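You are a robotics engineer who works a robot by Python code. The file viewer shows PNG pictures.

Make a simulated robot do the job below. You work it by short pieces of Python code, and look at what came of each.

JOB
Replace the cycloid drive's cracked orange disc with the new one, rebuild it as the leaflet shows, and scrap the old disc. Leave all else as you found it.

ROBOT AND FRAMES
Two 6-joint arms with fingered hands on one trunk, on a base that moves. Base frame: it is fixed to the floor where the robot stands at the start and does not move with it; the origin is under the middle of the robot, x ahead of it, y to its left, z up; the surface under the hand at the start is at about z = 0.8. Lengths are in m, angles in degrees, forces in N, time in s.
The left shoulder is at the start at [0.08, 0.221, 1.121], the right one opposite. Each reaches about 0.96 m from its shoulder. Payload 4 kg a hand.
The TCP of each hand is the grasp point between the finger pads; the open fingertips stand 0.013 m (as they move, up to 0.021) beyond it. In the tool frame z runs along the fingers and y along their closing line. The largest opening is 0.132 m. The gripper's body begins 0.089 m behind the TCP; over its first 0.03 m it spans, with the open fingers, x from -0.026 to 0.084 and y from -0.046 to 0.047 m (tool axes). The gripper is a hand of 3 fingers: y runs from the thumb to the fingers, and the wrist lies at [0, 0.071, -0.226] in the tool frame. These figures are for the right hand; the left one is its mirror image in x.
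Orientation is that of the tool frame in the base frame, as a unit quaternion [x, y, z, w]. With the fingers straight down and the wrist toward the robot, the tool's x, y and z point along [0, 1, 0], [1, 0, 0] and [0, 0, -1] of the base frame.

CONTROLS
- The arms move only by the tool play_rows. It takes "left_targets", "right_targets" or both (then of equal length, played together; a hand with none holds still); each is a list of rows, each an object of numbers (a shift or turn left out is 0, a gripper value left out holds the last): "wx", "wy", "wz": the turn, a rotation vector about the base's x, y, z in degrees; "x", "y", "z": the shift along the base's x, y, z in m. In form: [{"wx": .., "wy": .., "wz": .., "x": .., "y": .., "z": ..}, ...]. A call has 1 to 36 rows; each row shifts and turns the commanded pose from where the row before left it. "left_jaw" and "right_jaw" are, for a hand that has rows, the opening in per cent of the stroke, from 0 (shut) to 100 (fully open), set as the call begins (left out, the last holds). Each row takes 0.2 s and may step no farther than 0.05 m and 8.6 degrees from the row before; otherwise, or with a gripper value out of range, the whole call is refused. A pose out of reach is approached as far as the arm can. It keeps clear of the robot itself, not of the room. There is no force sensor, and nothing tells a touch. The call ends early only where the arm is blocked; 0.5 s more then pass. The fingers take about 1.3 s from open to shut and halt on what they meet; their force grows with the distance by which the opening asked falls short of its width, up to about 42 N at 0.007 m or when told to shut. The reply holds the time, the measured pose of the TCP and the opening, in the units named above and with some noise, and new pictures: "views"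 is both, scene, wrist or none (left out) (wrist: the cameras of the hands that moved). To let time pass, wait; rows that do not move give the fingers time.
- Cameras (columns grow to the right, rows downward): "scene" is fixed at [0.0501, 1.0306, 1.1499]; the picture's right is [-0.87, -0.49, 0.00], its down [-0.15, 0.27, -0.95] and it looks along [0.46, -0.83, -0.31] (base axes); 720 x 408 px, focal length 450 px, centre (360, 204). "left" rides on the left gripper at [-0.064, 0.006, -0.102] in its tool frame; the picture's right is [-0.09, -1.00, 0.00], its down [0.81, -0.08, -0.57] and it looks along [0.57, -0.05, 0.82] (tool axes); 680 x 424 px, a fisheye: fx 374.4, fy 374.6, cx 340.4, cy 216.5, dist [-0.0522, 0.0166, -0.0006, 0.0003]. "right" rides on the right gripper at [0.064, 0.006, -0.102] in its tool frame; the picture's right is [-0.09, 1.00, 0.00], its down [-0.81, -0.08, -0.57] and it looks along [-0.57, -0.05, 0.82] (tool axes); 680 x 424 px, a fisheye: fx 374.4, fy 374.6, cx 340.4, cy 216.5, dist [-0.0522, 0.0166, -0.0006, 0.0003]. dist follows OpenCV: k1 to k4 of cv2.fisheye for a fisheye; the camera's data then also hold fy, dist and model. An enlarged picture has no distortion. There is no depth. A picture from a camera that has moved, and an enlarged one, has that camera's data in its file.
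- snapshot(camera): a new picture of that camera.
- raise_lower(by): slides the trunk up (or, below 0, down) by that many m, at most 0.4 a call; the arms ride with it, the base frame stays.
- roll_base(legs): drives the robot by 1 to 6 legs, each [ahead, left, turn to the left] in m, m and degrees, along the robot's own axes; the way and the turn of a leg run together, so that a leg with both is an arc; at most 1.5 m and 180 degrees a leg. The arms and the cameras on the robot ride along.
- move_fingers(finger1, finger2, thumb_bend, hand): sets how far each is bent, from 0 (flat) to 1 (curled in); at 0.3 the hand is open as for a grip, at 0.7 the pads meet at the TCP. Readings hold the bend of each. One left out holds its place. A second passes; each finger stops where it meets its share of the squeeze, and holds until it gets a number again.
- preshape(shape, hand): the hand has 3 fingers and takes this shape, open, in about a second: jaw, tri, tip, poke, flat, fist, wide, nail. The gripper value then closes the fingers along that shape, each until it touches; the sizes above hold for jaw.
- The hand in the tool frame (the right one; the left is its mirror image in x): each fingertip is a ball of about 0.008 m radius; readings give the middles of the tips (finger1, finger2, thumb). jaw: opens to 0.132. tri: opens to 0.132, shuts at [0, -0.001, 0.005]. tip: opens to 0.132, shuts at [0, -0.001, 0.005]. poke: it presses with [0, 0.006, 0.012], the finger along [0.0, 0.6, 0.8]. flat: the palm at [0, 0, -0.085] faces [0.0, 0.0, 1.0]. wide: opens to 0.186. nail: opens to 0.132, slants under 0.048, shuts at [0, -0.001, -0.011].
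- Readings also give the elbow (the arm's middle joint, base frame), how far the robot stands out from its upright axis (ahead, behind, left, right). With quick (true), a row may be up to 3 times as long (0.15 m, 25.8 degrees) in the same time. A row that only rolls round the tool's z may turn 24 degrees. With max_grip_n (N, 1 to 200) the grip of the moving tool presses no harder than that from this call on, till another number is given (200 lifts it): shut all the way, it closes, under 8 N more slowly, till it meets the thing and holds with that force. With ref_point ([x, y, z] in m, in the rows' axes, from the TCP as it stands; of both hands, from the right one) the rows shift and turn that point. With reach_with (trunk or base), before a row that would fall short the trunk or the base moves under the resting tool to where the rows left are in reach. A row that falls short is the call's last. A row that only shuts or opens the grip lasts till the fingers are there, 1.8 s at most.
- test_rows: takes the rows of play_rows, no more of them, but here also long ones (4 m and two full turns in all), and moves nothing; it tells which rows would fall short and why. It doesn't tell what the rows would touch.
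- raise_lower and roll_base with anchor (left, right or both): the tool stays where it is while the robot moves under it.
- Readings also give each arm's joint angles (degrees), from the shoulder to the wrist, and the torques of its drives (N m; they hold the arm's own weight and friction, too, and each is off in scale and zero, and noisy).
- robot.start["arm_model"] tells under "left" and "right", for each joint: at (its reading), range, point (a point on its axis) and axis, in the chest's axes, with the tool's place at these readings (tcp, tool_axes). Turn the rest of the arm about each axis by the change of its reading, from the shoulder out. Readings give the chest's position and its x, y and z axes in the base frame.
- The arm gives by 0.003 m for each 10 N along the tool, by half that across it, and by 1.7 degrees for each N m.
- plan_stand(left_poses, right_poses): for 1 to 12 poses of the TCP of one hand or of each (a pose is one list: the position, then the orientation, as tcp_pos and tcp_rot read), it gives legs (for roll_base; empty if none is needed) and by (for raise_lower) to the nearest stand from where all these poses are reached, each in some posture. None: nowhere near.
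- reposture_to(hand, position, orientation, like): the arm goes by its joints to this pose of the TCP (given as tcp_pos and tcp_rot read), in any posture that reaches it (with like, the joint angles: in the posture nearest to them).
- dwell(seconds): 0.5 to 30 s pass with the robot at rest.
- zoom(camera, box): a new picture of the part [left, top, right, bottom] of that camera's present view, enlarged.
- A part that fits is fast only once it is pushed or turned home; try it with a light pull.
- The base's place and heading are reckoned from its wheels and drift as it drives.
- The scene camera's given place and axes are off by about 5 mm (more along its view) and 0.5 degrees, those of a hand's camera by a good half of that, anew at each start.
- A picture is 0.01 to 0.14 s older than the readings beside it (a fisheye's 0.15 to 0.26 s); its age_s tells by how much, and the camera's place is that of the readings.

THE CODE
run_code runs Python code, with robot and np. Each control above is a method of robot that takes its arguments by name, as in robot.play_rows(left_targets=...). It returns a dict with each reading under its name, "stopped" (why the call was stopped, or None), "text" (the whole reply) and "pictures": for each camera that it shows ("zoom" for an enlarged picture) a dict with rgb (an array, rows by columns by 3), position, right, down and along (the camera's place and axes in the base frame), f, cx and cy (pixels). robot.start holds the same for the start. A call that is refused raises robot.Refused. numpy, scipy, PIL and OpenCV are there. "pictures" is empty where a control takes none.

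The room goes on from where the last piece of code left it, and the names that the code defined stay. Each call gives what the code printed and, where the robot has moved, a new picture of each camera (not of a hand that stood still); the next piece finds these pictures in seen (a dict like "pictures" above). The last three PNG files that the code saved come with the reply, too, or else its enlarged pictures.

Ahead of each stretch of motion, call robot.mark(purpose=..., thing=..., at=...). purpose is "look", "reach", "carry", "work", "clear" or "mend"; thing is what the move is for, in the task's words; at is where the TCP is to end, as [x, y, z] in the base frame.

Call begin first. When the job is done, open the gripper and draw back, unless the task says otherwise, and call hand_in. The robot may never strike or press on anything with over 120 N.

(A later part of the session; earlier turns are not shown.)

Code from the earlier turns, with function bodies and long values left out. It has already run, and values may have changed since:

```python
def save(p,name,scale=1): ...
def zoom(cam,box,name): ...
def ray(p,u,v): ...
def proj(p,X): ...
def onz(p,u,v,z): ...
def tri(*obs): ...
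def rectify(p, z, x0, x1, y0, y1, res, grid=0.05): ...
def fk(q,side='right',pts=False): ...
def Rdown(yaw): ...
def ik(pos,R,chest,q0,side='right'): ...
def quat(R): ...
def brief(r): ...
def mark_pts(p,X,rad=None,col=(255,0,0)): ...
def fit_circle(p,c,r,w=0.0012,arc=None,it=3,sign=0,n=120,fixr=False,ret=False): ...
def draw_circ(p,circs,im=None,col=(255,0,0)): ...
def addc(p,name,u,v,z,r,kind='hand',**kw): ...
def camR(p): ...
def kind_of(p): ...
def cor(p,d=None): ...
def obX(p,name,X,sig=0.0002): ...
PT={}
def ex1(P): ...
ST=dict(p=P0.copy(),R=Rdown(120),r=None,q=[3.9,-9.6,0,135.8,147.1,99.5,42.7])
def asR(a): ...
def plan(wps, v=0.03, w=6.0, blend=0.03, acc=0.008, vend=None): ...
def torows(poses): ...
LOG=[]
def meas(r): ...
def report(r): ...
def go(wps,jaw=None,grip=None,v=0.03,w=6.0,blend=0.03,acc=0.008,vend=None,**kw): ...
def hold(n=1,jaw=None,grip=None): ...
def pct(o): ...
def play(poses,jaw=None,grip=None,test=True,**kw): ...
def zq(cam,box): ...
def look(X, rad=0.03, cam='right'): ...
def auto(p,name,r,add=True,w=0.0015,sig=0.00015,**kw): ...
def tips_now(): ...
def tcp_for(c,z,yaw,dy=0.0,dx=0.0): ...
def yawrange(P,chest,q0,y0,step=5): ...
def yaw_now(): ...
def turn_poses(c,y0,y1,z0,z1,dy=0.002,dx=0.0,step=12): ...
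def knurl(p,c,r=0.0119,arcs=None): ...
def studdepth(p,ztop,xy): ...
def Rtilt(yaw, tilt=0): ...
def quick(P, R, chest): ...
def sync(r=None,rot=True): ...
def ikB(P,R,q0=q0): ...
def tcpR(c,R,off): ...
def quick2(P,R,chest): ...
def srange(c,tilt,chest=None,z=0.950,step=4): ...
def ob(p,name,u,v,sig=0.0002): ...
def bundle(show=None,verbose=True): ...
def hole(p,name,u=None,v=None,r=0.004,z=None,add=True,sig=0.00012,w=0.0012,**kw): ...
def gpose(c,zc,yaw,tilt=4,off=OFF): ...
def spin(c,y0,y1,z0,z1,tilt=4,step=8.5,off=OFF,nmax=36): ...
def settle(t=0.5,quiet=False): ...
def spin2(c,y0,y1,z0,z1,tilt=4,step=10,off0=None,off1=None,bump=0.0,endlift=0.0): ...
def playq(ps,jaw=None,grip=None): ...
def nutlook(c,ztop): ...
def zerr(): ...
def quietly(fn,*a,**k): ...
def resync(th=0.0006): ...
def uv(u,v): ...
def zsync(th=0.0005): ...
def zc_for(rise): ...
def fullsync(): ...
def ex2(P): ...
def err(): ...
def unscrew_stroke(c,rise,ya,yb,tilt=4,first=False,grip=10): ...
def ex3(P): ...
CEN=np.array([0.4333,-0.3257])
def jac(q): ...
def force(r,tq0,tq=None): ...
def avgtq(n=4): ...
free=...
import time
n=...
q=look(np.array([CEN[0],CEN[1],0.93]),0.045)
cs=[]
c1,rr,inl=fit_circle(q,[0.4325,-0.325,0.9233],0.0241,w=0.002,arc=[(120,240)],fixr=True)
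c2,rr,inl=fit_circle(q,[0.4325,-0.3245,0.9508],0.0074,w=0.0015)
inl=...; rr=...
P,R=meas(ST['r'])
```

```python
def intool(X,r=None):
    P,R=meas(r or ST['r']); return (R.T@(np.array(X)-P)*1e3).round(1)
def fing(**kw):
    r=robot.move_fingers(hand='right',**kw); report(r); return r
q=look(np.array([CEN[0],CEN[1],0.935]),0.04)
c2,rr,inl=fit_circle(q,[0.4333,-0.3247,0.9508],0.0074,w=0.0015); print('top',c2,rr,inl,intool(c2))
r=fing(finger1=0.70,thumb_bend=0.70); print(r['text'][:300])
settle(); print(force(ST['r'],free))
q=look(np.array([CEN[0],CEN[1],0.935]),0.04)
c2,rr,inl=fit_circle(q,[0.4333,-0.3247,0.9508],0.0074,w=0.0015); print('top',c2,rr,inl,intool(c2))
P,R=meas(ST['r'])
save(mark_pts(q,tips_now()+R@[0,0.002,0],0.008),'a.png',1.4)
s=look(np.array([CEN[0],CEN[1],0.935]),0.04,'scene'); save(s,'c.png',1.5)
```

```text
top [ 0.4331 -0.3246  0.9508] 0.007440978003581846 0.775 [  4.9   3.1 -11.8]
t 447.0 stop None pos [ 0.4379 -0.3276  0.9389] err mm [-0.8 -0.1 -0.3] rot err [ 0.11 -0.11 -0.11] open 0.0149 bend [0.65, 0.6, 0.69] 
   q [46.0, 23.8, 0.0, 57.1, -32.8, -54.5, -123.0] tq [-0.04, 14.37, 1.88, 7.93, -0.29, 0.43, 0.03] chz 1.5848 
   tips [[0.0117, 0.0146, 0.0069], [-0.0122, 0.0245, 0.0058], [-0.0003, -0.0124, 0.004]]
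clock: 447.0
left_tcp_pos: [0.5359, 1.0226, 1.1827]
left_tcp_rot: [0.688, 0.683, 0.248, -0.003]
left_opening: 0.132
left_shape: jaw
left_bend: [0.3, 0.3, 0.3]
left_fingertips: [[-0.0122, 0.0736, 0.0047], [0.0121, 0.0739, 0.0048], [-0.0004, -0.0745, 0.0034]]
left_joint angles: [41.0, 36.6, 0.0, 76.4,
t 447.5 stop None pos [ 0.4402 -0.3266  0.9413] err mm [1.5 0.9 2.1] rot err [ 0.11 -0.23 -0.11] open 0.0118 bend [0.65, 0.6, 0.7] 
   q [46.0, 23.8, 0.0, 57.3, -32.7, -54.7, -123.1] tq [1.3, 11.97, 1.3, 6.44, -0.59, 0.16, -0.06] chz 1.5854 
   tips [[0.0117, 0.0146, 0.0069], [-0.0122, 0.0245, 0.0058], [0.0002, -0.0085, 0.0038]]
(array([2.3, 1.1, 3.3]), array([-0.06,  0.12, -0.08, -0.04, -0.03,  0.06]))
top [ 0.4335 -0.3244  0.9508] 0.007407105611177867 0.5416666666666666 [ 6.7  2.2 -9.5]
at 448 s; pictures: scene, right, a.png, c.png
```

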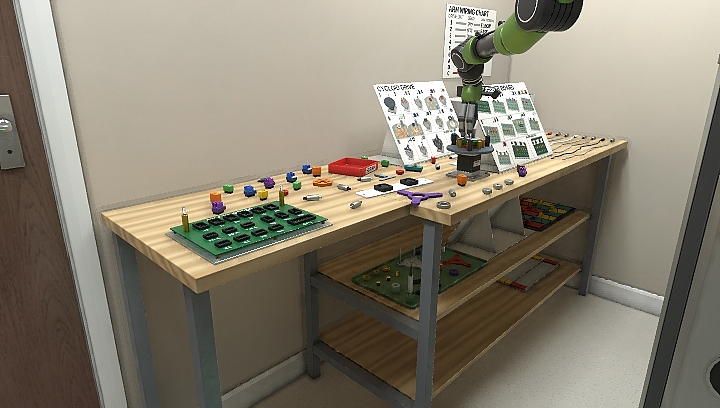

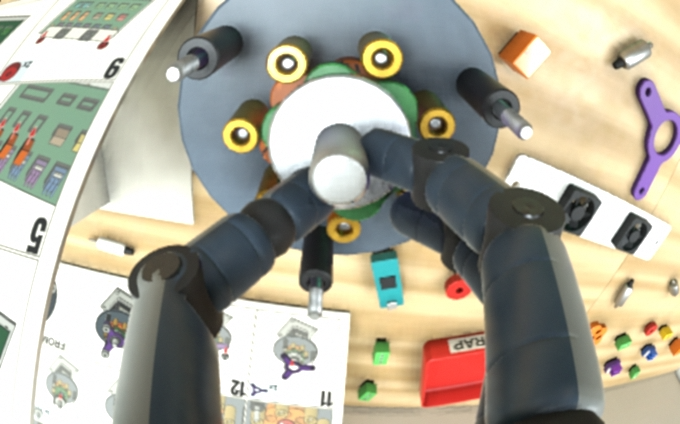

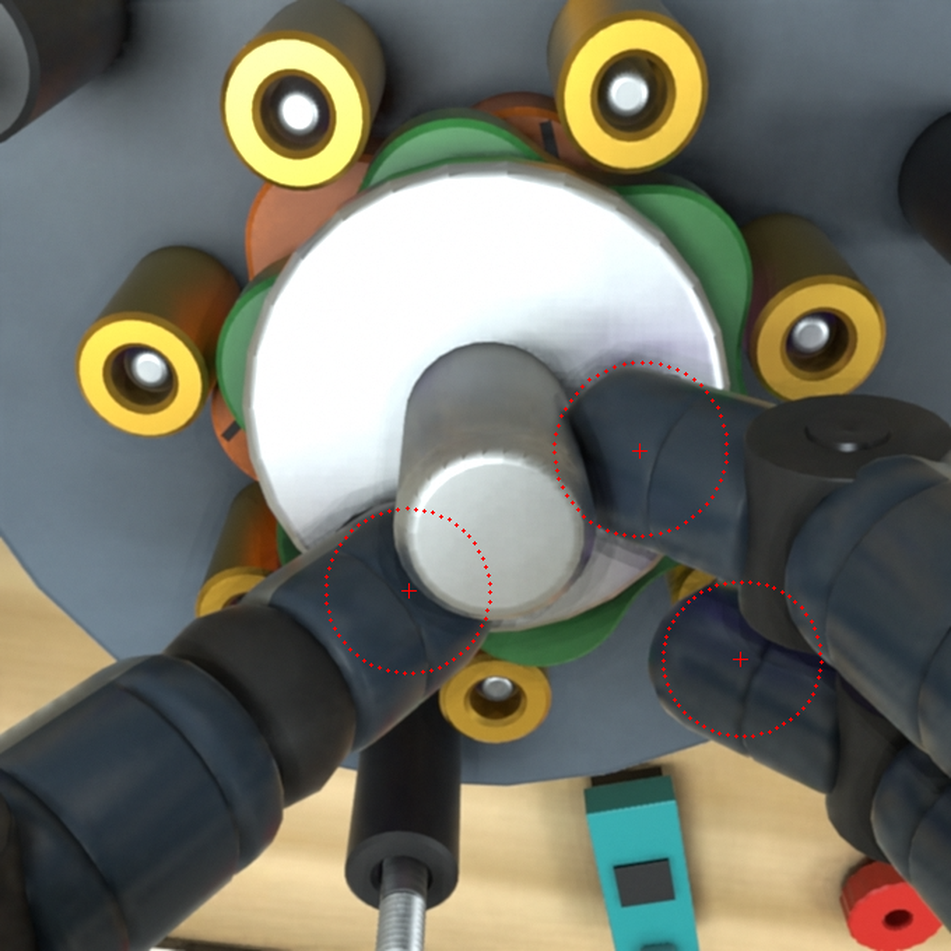

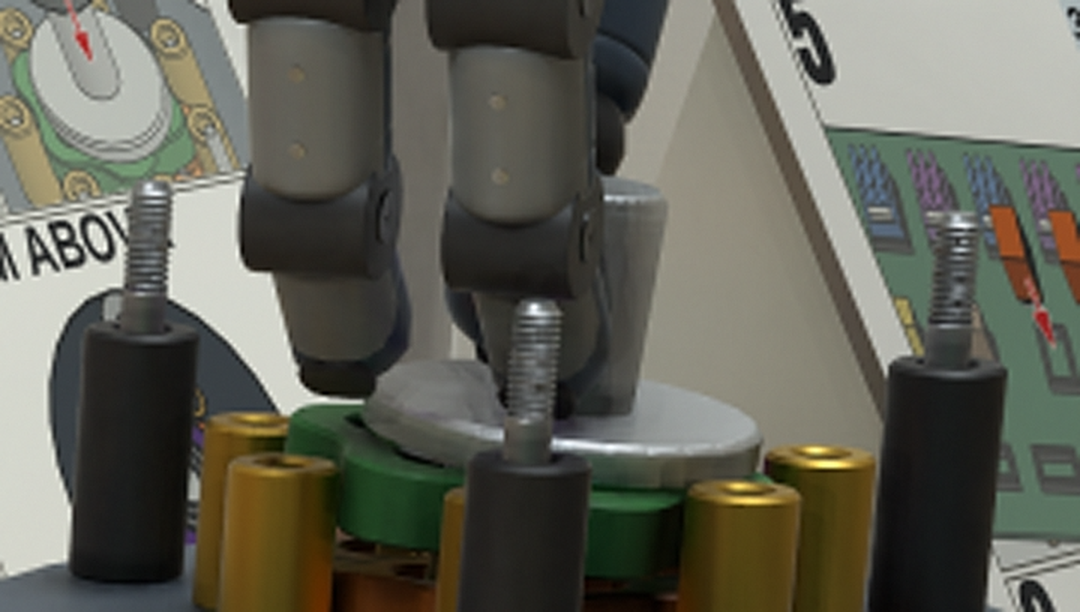

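```python
r=fing(finger1=0.60,thumb_bend=0.60)
settle(); print(force(ST['r'],free))
q=look(np.array([CEN[0],CEN[1],0.93]),0.045)
cs=[]
c1,rr,inl=fit_circle(q,[0.4325,-0.325,0.9233],0.0241,w=0.003,arc=[(120,240)],fixr=True); print('rim',c1,rr,inl); cs.append((c1,rr))
c2,rr,inl=fit_circle(q,[0.4325,-0.3245,0.9508],0.0074,w=0.002); print('top',c2,rr,inl); cs.append((c2,rr))
save(draw_circ(q,cs),'a.png',1.4)
s=look(np.array([CEN[0],CEN[1],0.925]),0.04,'scene'); save(s,'c.png',1.5)
```

```text
t 449.7 stop None pos [ 0.4391 -0.3279  0.9394] err mm [ 0.4 -0.4  0.2] rot err [ 0.34 -0.   -0.23] open 0.0358 bend [0.6, 0.6, 0.6] 
   q [46.0, 23.8, 0.0, 57.0, -32.8, -54.5, -123.0] tq [0.09, 14.17, 1.65, 8.08, -0.35, 0.42, 0.13] chz 1.5866 
   tips [[0.0113, 0.0239, 0.0046], [-0.0122, 0.0245, 0.0058], [0.0006, -0.0255, 0.0045]]
t 450.2 stop None pos [ 0.4392 -0.3279  0.9395] err mm [ 0.5 -0.4  0.3] rot err [ 0.34 -0.11 -0.23] open 0.0362 bend [0.6, 0.6, 0.6] 
   q [46.0, 23.8, 0.0, 57.0, -32.8, -54.5, -123.0] tq [0.15, 14.53, 0.95, 8.05, -0.35, 0.48, 0.07] chz 1.5866 
   tips [[0.0113, 0.0239, 0.0046], [-0.0122, 0.0245, 0.0058], [0.0002, -0.0254, 0.0037]]
(array([ 0.7, -0.1, -0.8]), array([-0.07,  0.19, -0.11, -0.04, -0.03,  0.04]))
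rim [ 0.4301 -0.3256  0.9233] 0.0241 0.975
top [ 0.4304 -0.3257  0.9508] 0.007572483568130744 0.8
at 450 s; pictures: scene, right, a.png, c.png
```

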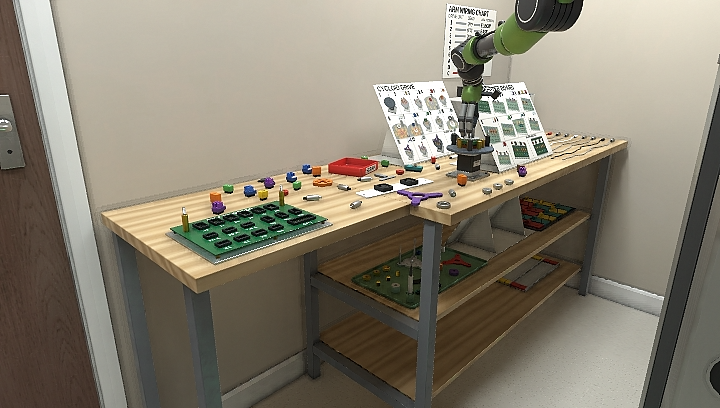

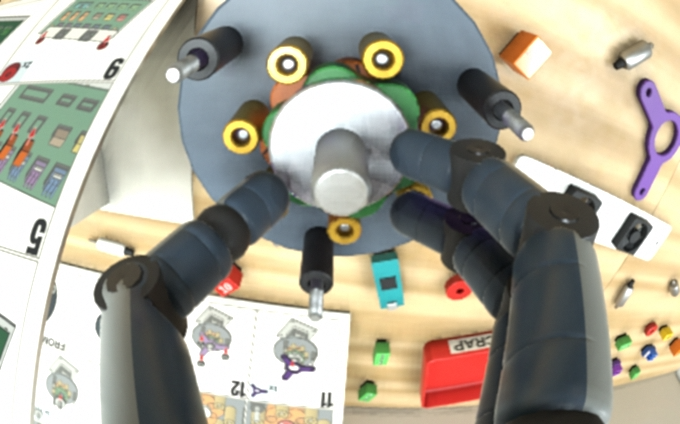

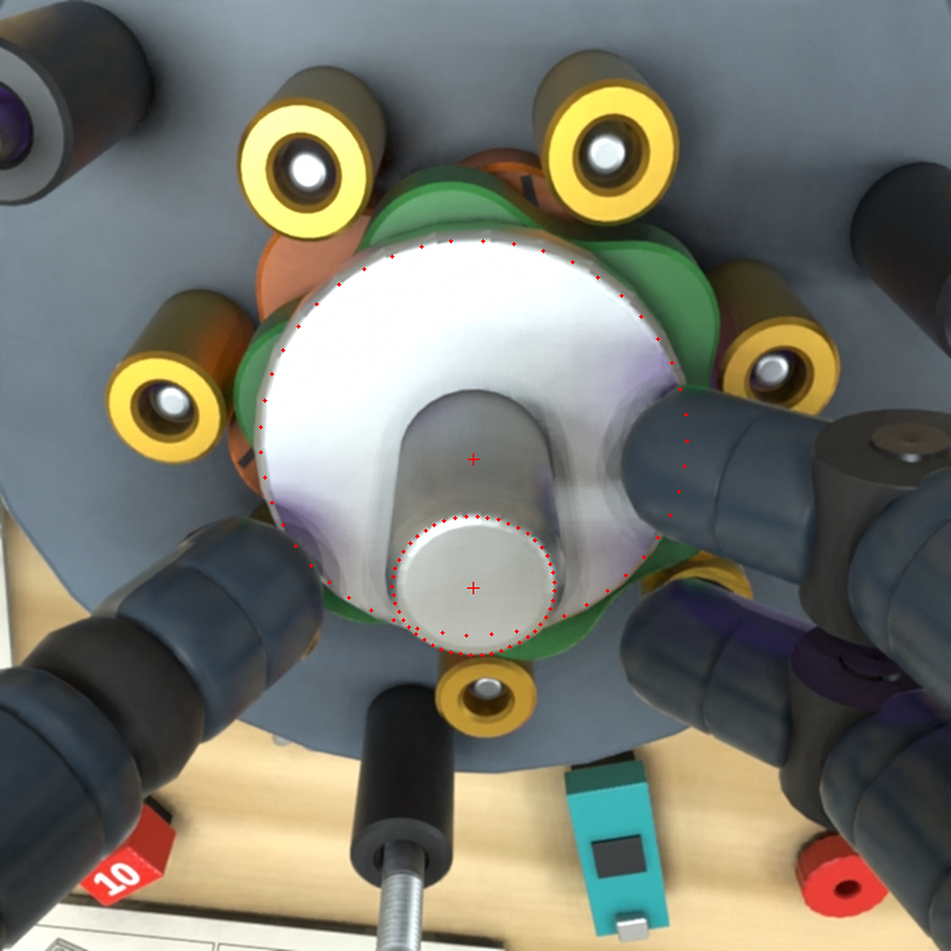

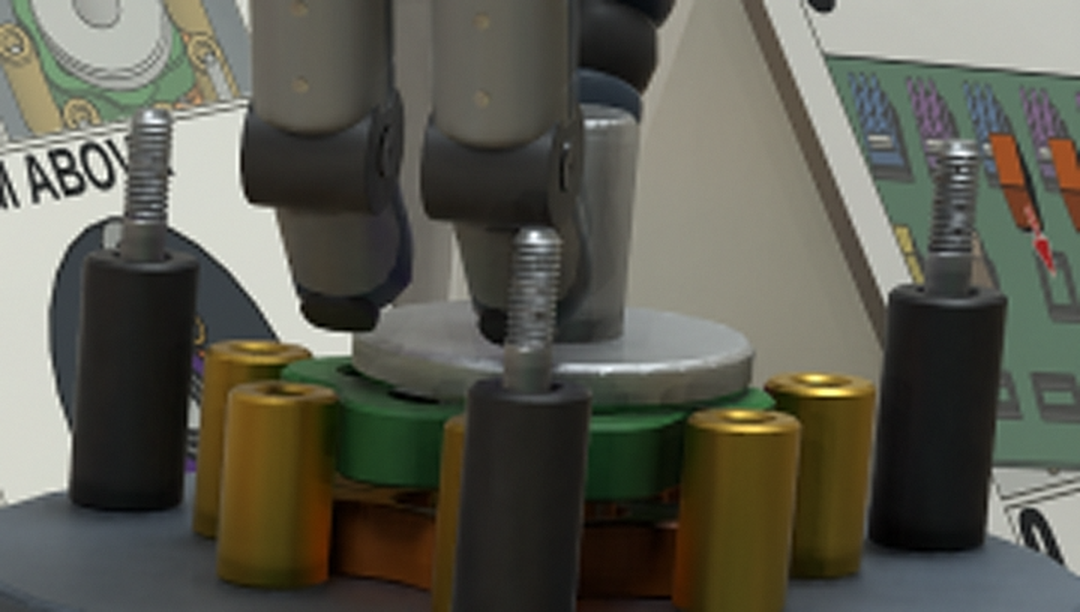

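```python
robot.mark(purpose='mend',thing='output flange',at=[0.431,-0.3315,0.939])
print(ST['p'],err())
r=go([((0.4302,-0.3310,0.9392),None)],v=0.004,acc=0.003,vend=0.002,grip=14)
settle()
q=look(np.array([CEN[0],CEN[1],0.935]),0.04)
c2,rr,inl=fit_circle(q,[0.4304,-0.3257,0.9508],0.0074,w=0.0015); print('top',c2,rr,inl,intool(c2))
save(draw_circ(q,[(c2,rr)]),'a.png',1.4)
```

```text
[ 0.4387 -0.3275  0.9392] [ 0.0005 -0.0004  0.0003]
t 451.4 stop None pos [ 0.4289 -0.3325  0.9381] err mm [-1.3 -1.5 -1.1] rot err [ 0.34 -0.11 -0.23] open 0.0362 bend [0.6, 0.6, 0.6] 
   q [47.1, 23.0, 0.0, 58.2, -32.2, -54.4, -124.3] tq [0.43, 13.84, 1.55, 7.94, -0.22, 0.61, 0.06] chz 1.5866 
   tips [[0.0113, 0.0239, 0.0046], [-0.0122, 0.0245, 0.0058], [0.0002, -0.0254, 0.0037]]
t 451.9 stop None pos [ 0.429  -0.3325  0.9381] err mm [-1.2 -1.5 -1.1] rot err [ 0.34 -0.11 -0.23] open 0.0362 bend [0.6, 0.6, 0.6] 
   q [47.1, 23.0, 0.0, 58.2, -32.2, -54.4, -124.3] tq [-0.23, 14.45, 1.37, 8.13, -0.36, 0.48, 0.07] chz 1.5866 
   tips [[0.0113, 0.0239, 0.0046], [-0.0122, 0.0245, 0.0058], [0.0002, -0.0254, 0.0037]]
top [ 0.4305 -0.3261  0.9508] 0.007388061672505893 0.7916666666666666 [ -1.5   6.5 -12.7]
at 452 s; pictures: scene, right, a.png
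```

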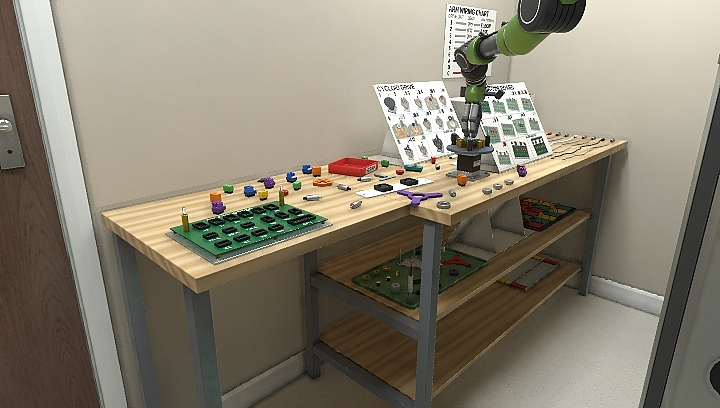

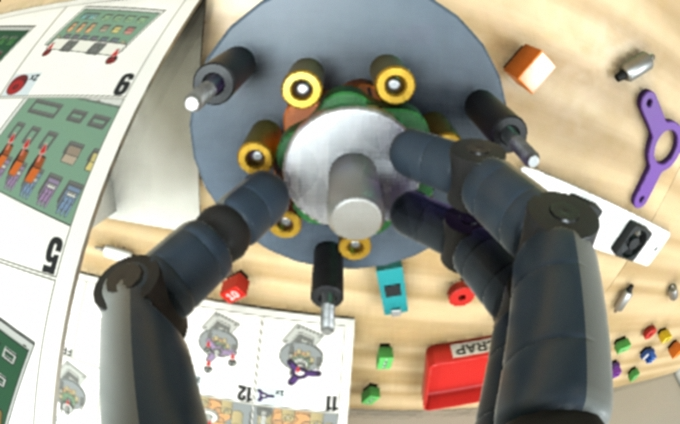

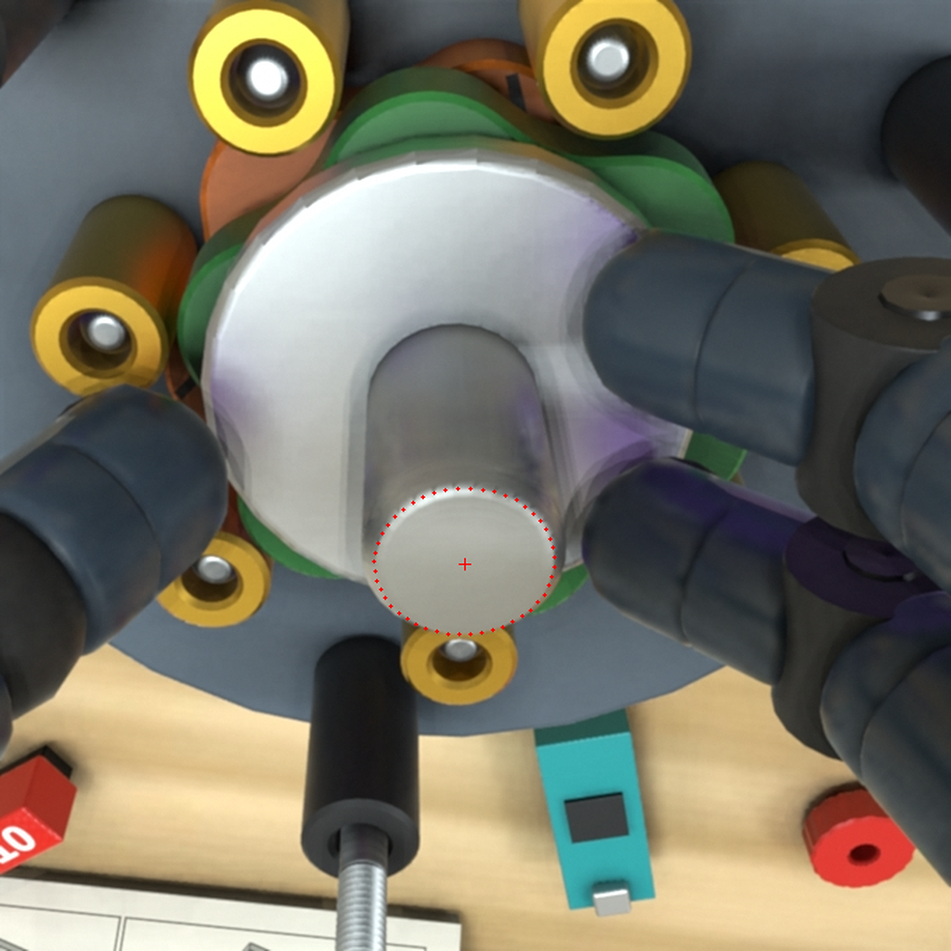

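```python
r=go([(ST['p']+[0.0014,0.0004,0.0005],None)],v=0.001,acc=0.001)
settle()
q=look(np.array([CEN[0],CEN[1],0.935]),0.04)
c2,rr,inl=fit_circle(q,[0.4304,-0.3257,0.9508],0.0074,w=0.0015); print('top',c2,rr,inl,intool(c2))
it=intool(c2)
if abs(it[0])<1.3:
    r=fing(finger1=0.70,finger2=0.70,thumb_bend=0.685)
    settle(); settle(); print(force(ST['r'],free))
    q=look(np.array([CEN[0],CEN[1],0.935]),0.04)
    c2,rr,inl=fit_circle(q,c2,0.0074,w=0.002); print('top',c2,rr,inl,intool(c2))
    P,R=meas(ST['r'])
    save(draw_circ(q,[(c2,rr)],mark_pts(q,tips_now()+R@[0,0.002,0],0.008)),'a.png',1.4)
    s=look(np.array([CEN[0],CEN[1],0.93]),0.04,'scene'); save(s,'c.png',1.5)
```

```text
t 452.8 stop None pos [ 0.4313 -0.3307  0.9383] err mm [-0.3 -0.1 -1.4] rot err [ 0.34 -0.11 -0.23] open 0.0362 bend [0.6, 0.6, 0.6] 
   q [46.9, 23.1, 0.0, 58.0, -32.3, -54.4, -124.1] tq [-0.24, 13.83, 1.48, 8.33, -0.44, 0.4, 0.15] chz 1.5866 
   tips [[0.0113, 0.0239, 0.0046], [-0.0122, 0.0245, 0.0058], [0.0002, -0.0254, 0.0037]]
t 453.3 stop None pos [ 0.4315 -0.3312  0.9387] err mm [-0.1 -0.6 -1. ] rot err [ 0.34 -0.11 -0.23] open 0.0362 bend [0.6, 0.6, 0.6] 
   q [46.9, 23.2, 0.0, 58.0, -32.3, -54.4, -124.1] tq [0.2, 14.66, 1.57, 7.72, -0.27, 0.51, 0.04] chz 1.5866 
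   tips [[0.0113, 0.0239, 0.0046], [-0.0122, 0.0245, 0.0058], [0.0002, -0.0254, 0.0037]]
top [ 0.4309 -0.3263  0.9508] 0.007481028081031815 0.775 [  0.6   5.  -12.1]
t 454.3 stop None pos [ 0.4315 -0.3302  0.9393] err mm [-0.1  0.4 -0.4] rot err [ 0.34 -0.11 -0.23] open 0.0108 bend [0.69, 0.69, 0.68] 
   q [46.9, 23.2, 0.0, 58.0, -32.3, -54.4, -124.1] tq [-0.27, 14.0, 1.57, 7.68, -0.24, 0.49, 0.15] chz 1.5866 
   tips [[0.0121, 0.0106, 0.0053], [-0.0117, 0.0103, 0.0061], [-0.0003, -0.0133, 0.0036]]
t 454.8 stop None pos [ 0.4317 -0.33    0.9394] err mm [ 0.1  0.6 -0.3] rot err [ 0.34 -0.11 -0.23] open 0.009 bend [0.7, 0.69, 0.68] 
   q [46.9, 23.2, 0.0, 58.0, -32.3, -54.5, -124.1] tq [0.2, 13.66, 1.43, 7.4, -0.27, 0.43, 0.04] chz 1.5866 
   tips [[0.0119, 0.008, 0.0047], [-0.0119, 0.009, 0.0046], [-0.0003, -0.0133, 0.0036]]
t 455.4 stop None pos [ 0.4319 -0.3302  0.9396] err mm [ 0.3  0.4 -0.1] rot err [ 0.34 -0.11 -0.23] open 0.0104 bend [0.69, 0.7, 0.68] 
   q [46.9, 23.2, 0.0, 58.1, -32.3, -54.5, -124.1] tq [0.08, 13.04, 1.41, 6.7, -0.4, 0.35, 0.0] chz 1.5866 
   tips [[0.0119, 0.0089, 0.0046], [-0.0117, 0.0084, 0.0058], [-0.0003, -0.0133, 0.0036]]
(array([1.1, 0.3, 2.2]), array([-0.48,  0.39, -0.32, -0.09, -0.01,  0.01]))
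top [ 0.4325 -0.3266  0.9508] 0.0074461876361745435 0.8666666666666667 [ -0.6   3.7 -11.2]
at 457 s; pictures: scene, right, a.png, c.png
```

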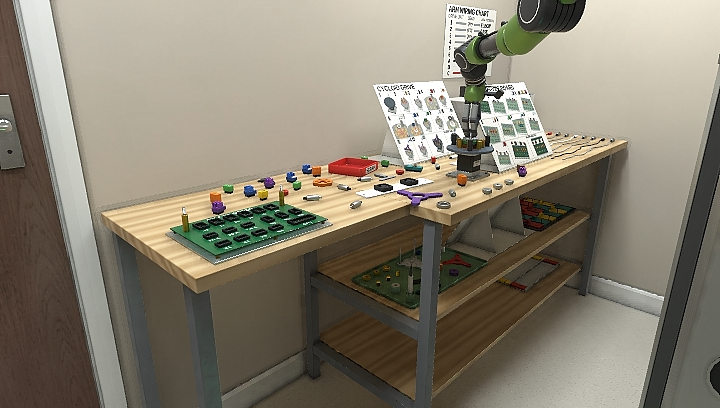

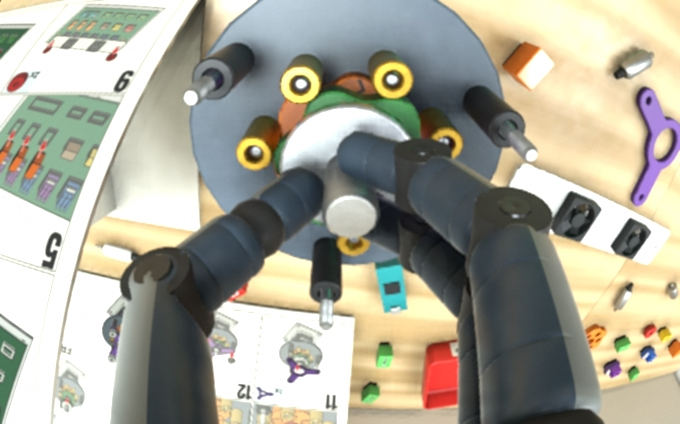

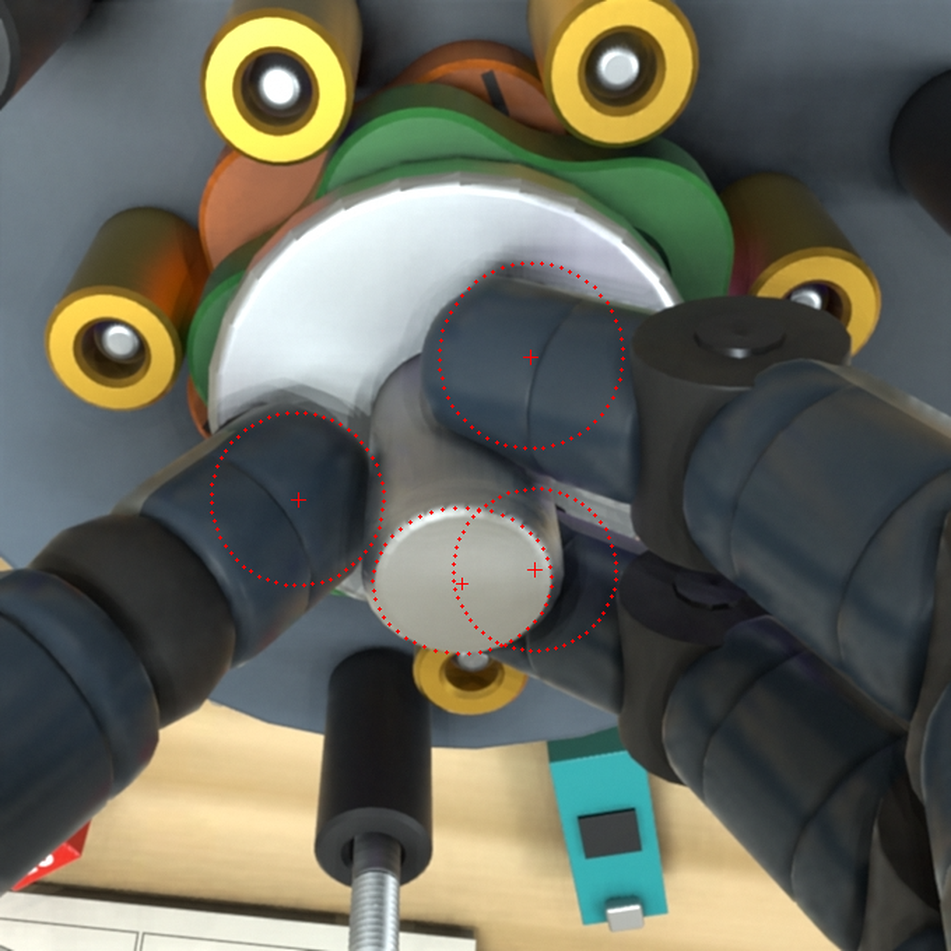

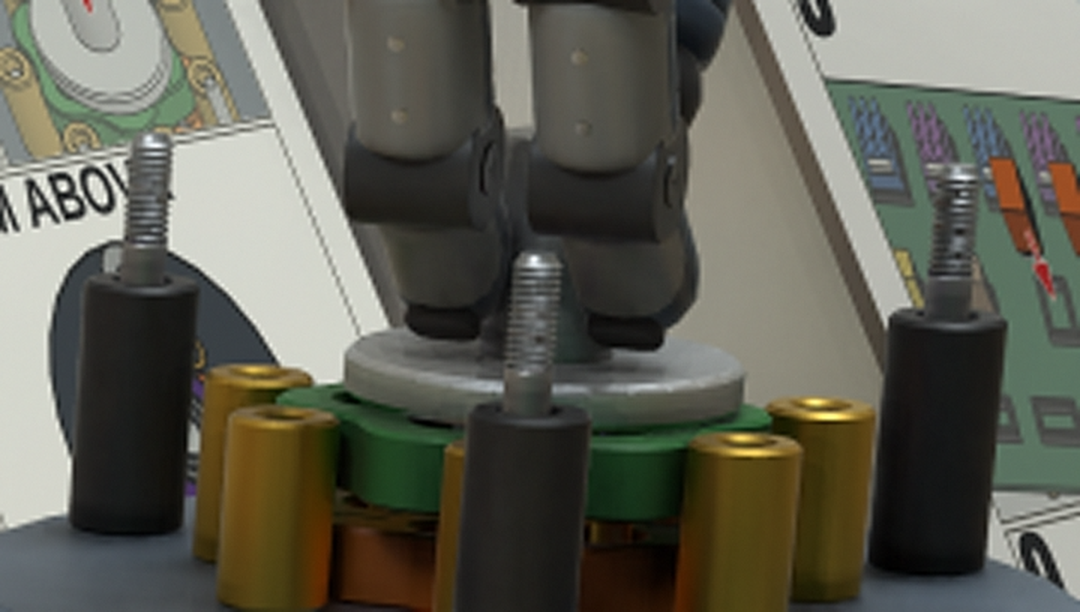

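```python
def scene_strip(X,rad=0.035):
    return look(np.array(X),rad,'scene')['rgb']
robot.mark(purpose='carry',thing='output flange',at=[0.535,0.10,0.845])
XS=[CEN[0],CEN[1],0.925]
ims=[scene_strip(XS)]
P=ST['p'].copy()
r=go([(P+[0.0005,0,0.004],None)],v=0.002,acc=0.002); print(force(r,free))
ims.append(scene_strip(XS))
settle(); print(force(ST['r'],free))
ims.append(scene_strip(XS))
settle(); print(force(ST['r'],free))
ims.append(scene_strip(XS))
h=min(i.shape[0] for i in ims); w=min(i.shape[1] for i in ims)
save(np.vstack([np.hstack([ims[0][:h,:w],ims[1][:h,:w]]),np.hstack([ims[2][:h,:w],ims[3][:h,:w]])]),'c.png')
```

```text
t 457.8 stop None pos [ 0.4323 -0.3297  0.9428] err mm [ 0.2  0.9 -0.9] rot err [ 0.34 -0.11 -0.23] open 0.009 bend [0.7, 0.69, 0.68] 
   q [46.8, 23.0, 0.0, 58.9, -32.0, -55.1, -124.5] tq [0.2, 14.33, 1.34, 7.34, -0.35, 0.57, 0.14] chz 1.5866 
   tips [[0.0118, 0.0082, 0.0047], [-0.0117, 0.0084, 0.0058], [-0.0003, -0.0133, 0.0036]]
(array([0.2, 0.8, 1.4]), array([-0.14,  0.57, -0.31, -0.06, -0.05,  0.07]))
t 458.3 stop None pos [ 0.4322 -0.3299  0.9433] err mm [ 0.1  0.7 -0.4] rot err [ 0.34 -0.11 -0.23] open 0.0094 bend [0.7, 0.69, 0.68] 
   q [46.8, 23.0, 0.0, 59.0, -32.0, -55.1, -124.6] tq [0.09, 13.96, 1.34, 7.19, -0.24, 0.51, 0.15] chz 1.5866 
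   tips [[0.0118, 0.0082, 0.0047], [-0.0117, 0.0084, 0.0059], [-0.0003, -0.0133, 0.0036]]
(array([0.1, 0.3, 1.6]), array([-0.05,  0.53, -0.27, -0.05, -0.05,  0.07]))
t 458.9 stop None pos [ 0.4323 -0.3298  0.9431] err mm [ 0.2  0.8 -0.6] rot err [ 0.34 -0.11 -0.23] open 0.0097 bend [0.7, 0.7, 0.68] 
   q [46.8, 23.0, 0.0, 59.0, -32.0, -55.1, -124.5] tq [0.12, 13.45, 1.28, 7.24, -0.21, 0.35, 0.09] chz 1.5866 
   tips [[0.0128, 0.0074, 0.0056], [-0.012, 0.0087, 0.0056], [-0.0003, -0.0133, 0.0036]]
(array([ 0.7, -0.4,  1.1]), array([ 0.02,  0.31, -0.14, -0.03, -0.04,  0.06]))
at 459 s; pictures: scene, right, c.png
```

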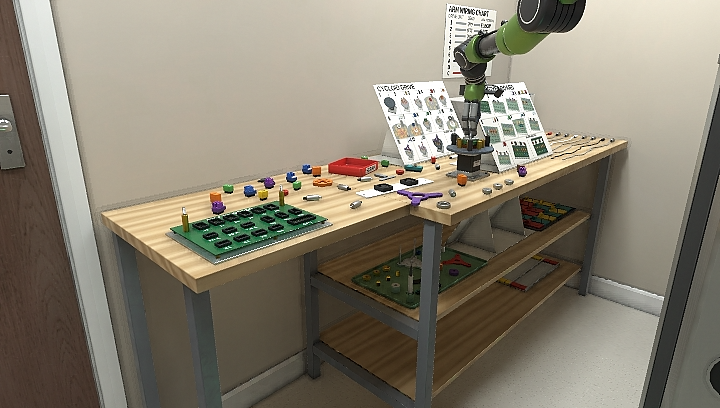

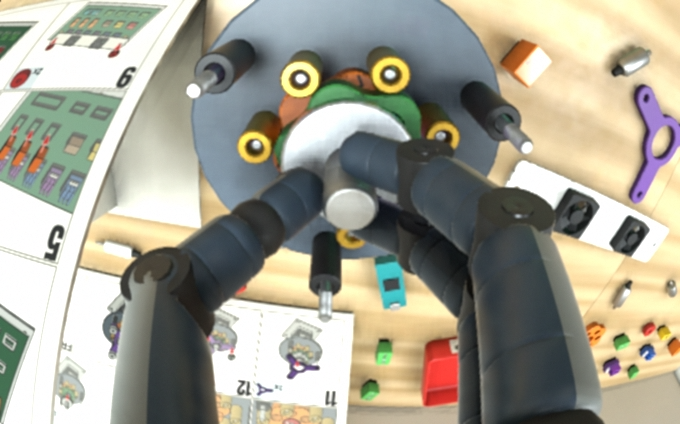

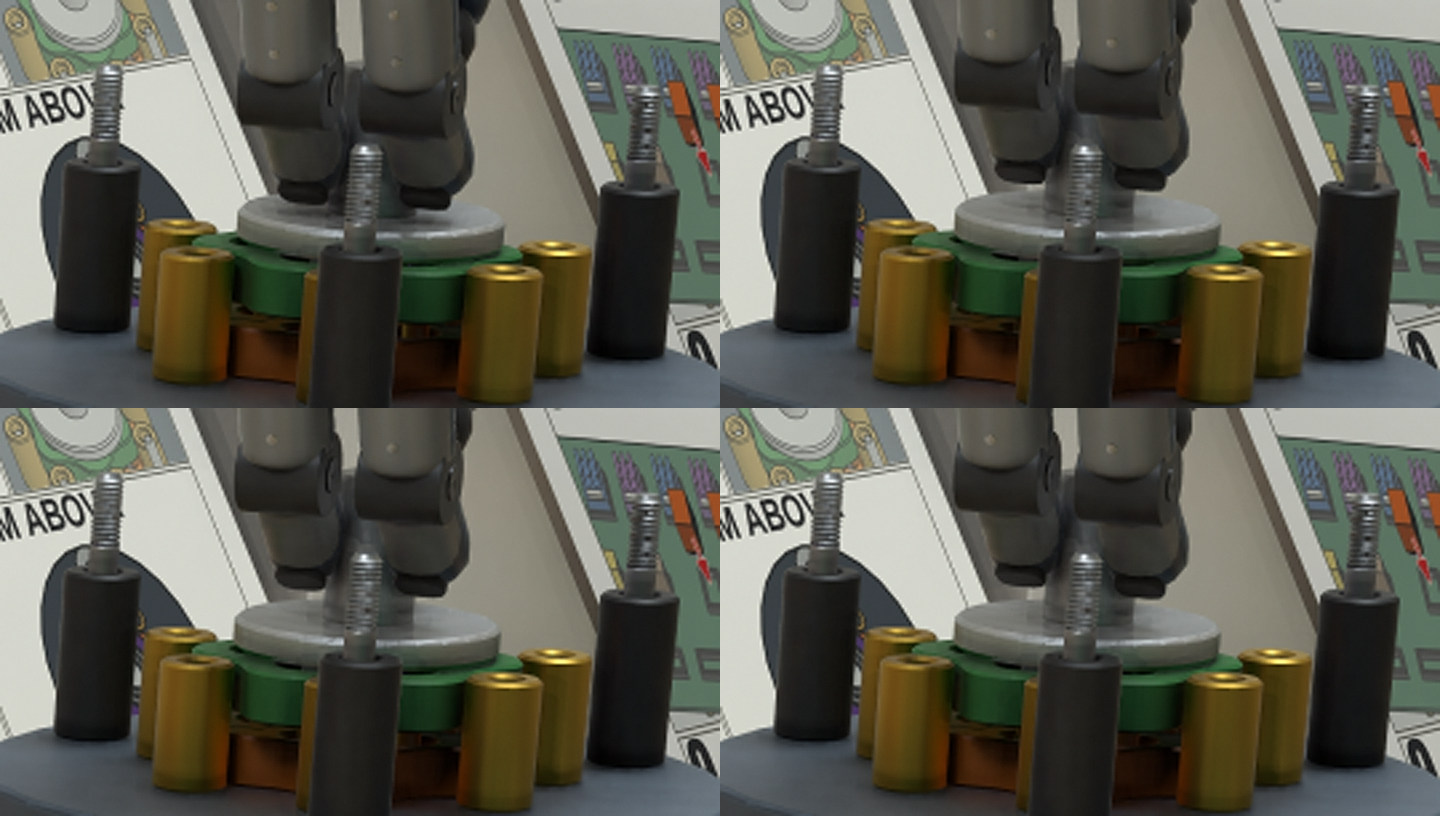

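```python
time.sleep(1.5)
r=settle(quiet=True); print(r['clock'],r['right_fingertips'],force(r,free)[0])
print('static',force(ST['r'],free,avgtq(3))[0], ST['r']['right_tcp_pos'])
robot.mark(purpose='mend',thing='output flange',at=[0.432,-0.33,0.939])
P=ST['p'].copy()
r=go([(P+[0,0,-0.004],None)],v=0.002,acc=0.002); print(force(r,free))
for i in range(3):
    r=settle(quiet=True); print(r['clock'],r['right_tcp_pos'],r['right_fingertips'],force(r,free)[0])
s=look(np.array([CEN[0],CEN[1],0.925]),0.035,'scene'); save(s,'c.png',1.5)
```

```text
459.4 [[0.0128, 0.0074, 0.0056], [-0.012, 0.0087, 0.0056], [-0.0003, -0.0133, 0.0036]] [ 0.4 -0.6  0.3]
static [ 0.5 -0.4  0.7] [0.4322, -0.3297, 0.9431]
t 462.0 stop None pos [ 0.4312 -0.3303  0.9397] err mm [-0.9  0.3  0. ] rot err [ 0.34 -0.   -0.23] open 0.0093 bend [0.7, 0.7, 0.68] 
   q [46.8, 23.3, 0.0, 57.9, -32.4, -54.5, -124.0] tq [0.17, 13.83, 1.54, 7.14, -0.27, 0.42, 0.12] chz 1.5866 
   tips [[0.0114, 0.0079, 0.0058], [-0.012, 0.0087, 0.0056], [-0.0003, -0.0133, 0.0036]]
(array([0.5, 0.1, 1.4]), array([-0.05,  0.55, -0.28, -0.05, -0.05,  0.07]))
462.5 [0.4313, -0.3304, 0.9397] [[0.0114, 0.0079, 0.0058], [-0.012, 0.0087, 0.0056], [-0.0003, -0.0133, 0.0036]] [ 0.6 -0.1  1. ]
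463.0 [0.4313, -0.3305, 0.9396] [[0.0114, 0.0079, 0.0058], [-0.012, 0.0087, 0.0056], [-0.0003, -0.0133, 0.0036]] [0.5 0.2 1.4]
463.5 [0.4313, -0.3305, 0.9397] [[0.0128, 0.009, 0.0058], [-0.012, 0.0087, 0.0056], [-0.0003, -0.0133, 0.0036]] [ 0.5 -0.3  1.2]
at 463 s; pictures: scene, right, c.png
```

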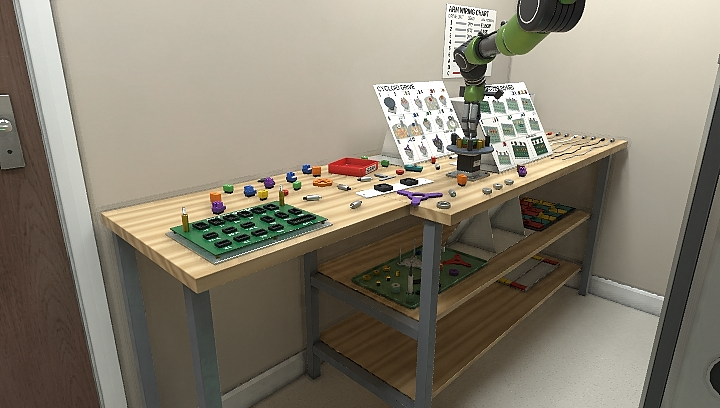

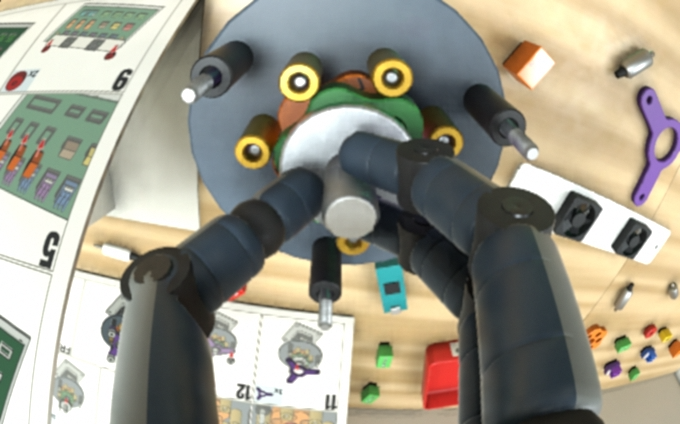

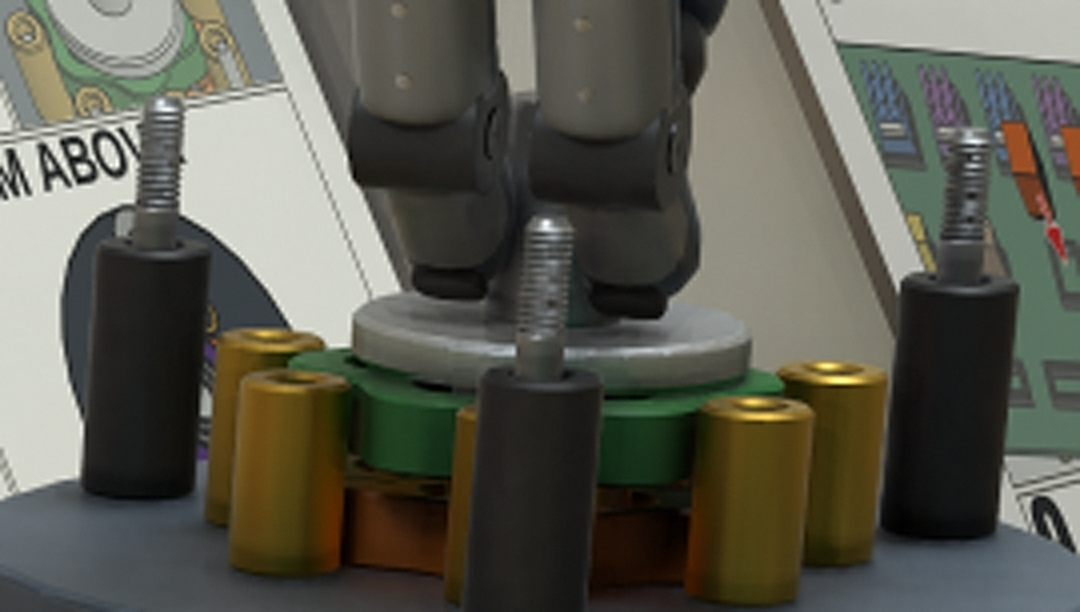

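```python
robot.mark(purpose='reach',thing='green disc',at=[0.433,-0.328,0.96])
hold(1,jaw=pct(0.05))
r=go([((0.433,-0.329,0.972),None)],jaw=pct(0.085),v=0.012,acc=0.005)
settle()
qG=look(np.array([CEN[0],CEN[1],0.917]),0.047)
im=rectify(qG,0.9167,CEN[0]-0.048,CEN[0]+0.048,CEN[1]-0.048,CEN[1]+0.048,0.0001,grid=0.01); save(im,'b.png')
s=look(np.array([CEN[0],CEN[1],0.915]),0.035,'scene'); save(s,'c.png',1.5)
```

```text
t 464.4 stop None pos [ 0.4313 -0.3304  0.9393] err mm [-0.8  0.2 -0.4] rot err [ 0.34 -0.11 -0.23] open 0.0497 bend [0.55, 0.55, 0.55] 
   q [46.8, 23.3, 0.0, 57.8, -32.4, -54.4, -124.0] tq [-0.08, 14.3, 1.49, 7.8, -0.32, 0.41, 0.1] chz 1.5866 
   tips [[0.0123, 0.0326, 0.0057], [-0.012, 0.0331, 0.0053], [0.0002, -0.034, 0.0036]]
t 465.7 stop None pos [ 0.4333 -0.329   0.9706] err mm [ 0.3  0.  -1.4] rot err [ 0.34 -0.11 -0.23] open 0.0851 bend [0.44, 0.44, 0.45] 
   q [46.6, 21.9, 0.0, 65.1, -30.5, -59.6, -127.4] tq [-0.36, 14.15, 1.24, 8.54, -0.19, 0.39, 0.02] chz 1.5866 
   tips [[0.0118, 0.051, 0.006], [-0.012, 0.0501, 0.0049], [0.0003, -0.0501, 0.0044]]
t 466.2 stop None pos [ 0.4333 -0.3291  0.9711] err mm [ 0.3 -0.1 -0.9] rot err [ 0.34 -0.11 -0.23] open 0.0851 bend [0.44, 0.44, 0.45] 
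   q [46.6, 21.9, 0.0, 65.2, -30.4, -59.6, -127.5] tq [-0.23, 13.29, 1.66, 8.48, -0.25, 0.44, 0.02] chz 1.5866 
   tips [[0.0118, 0.051, 0.006], [-0.012, 0.0501, 0.0049], [0.0003, -0.0501, 0.0044]]
at 466 s; pictures: scene, right, b.png, c.png
```

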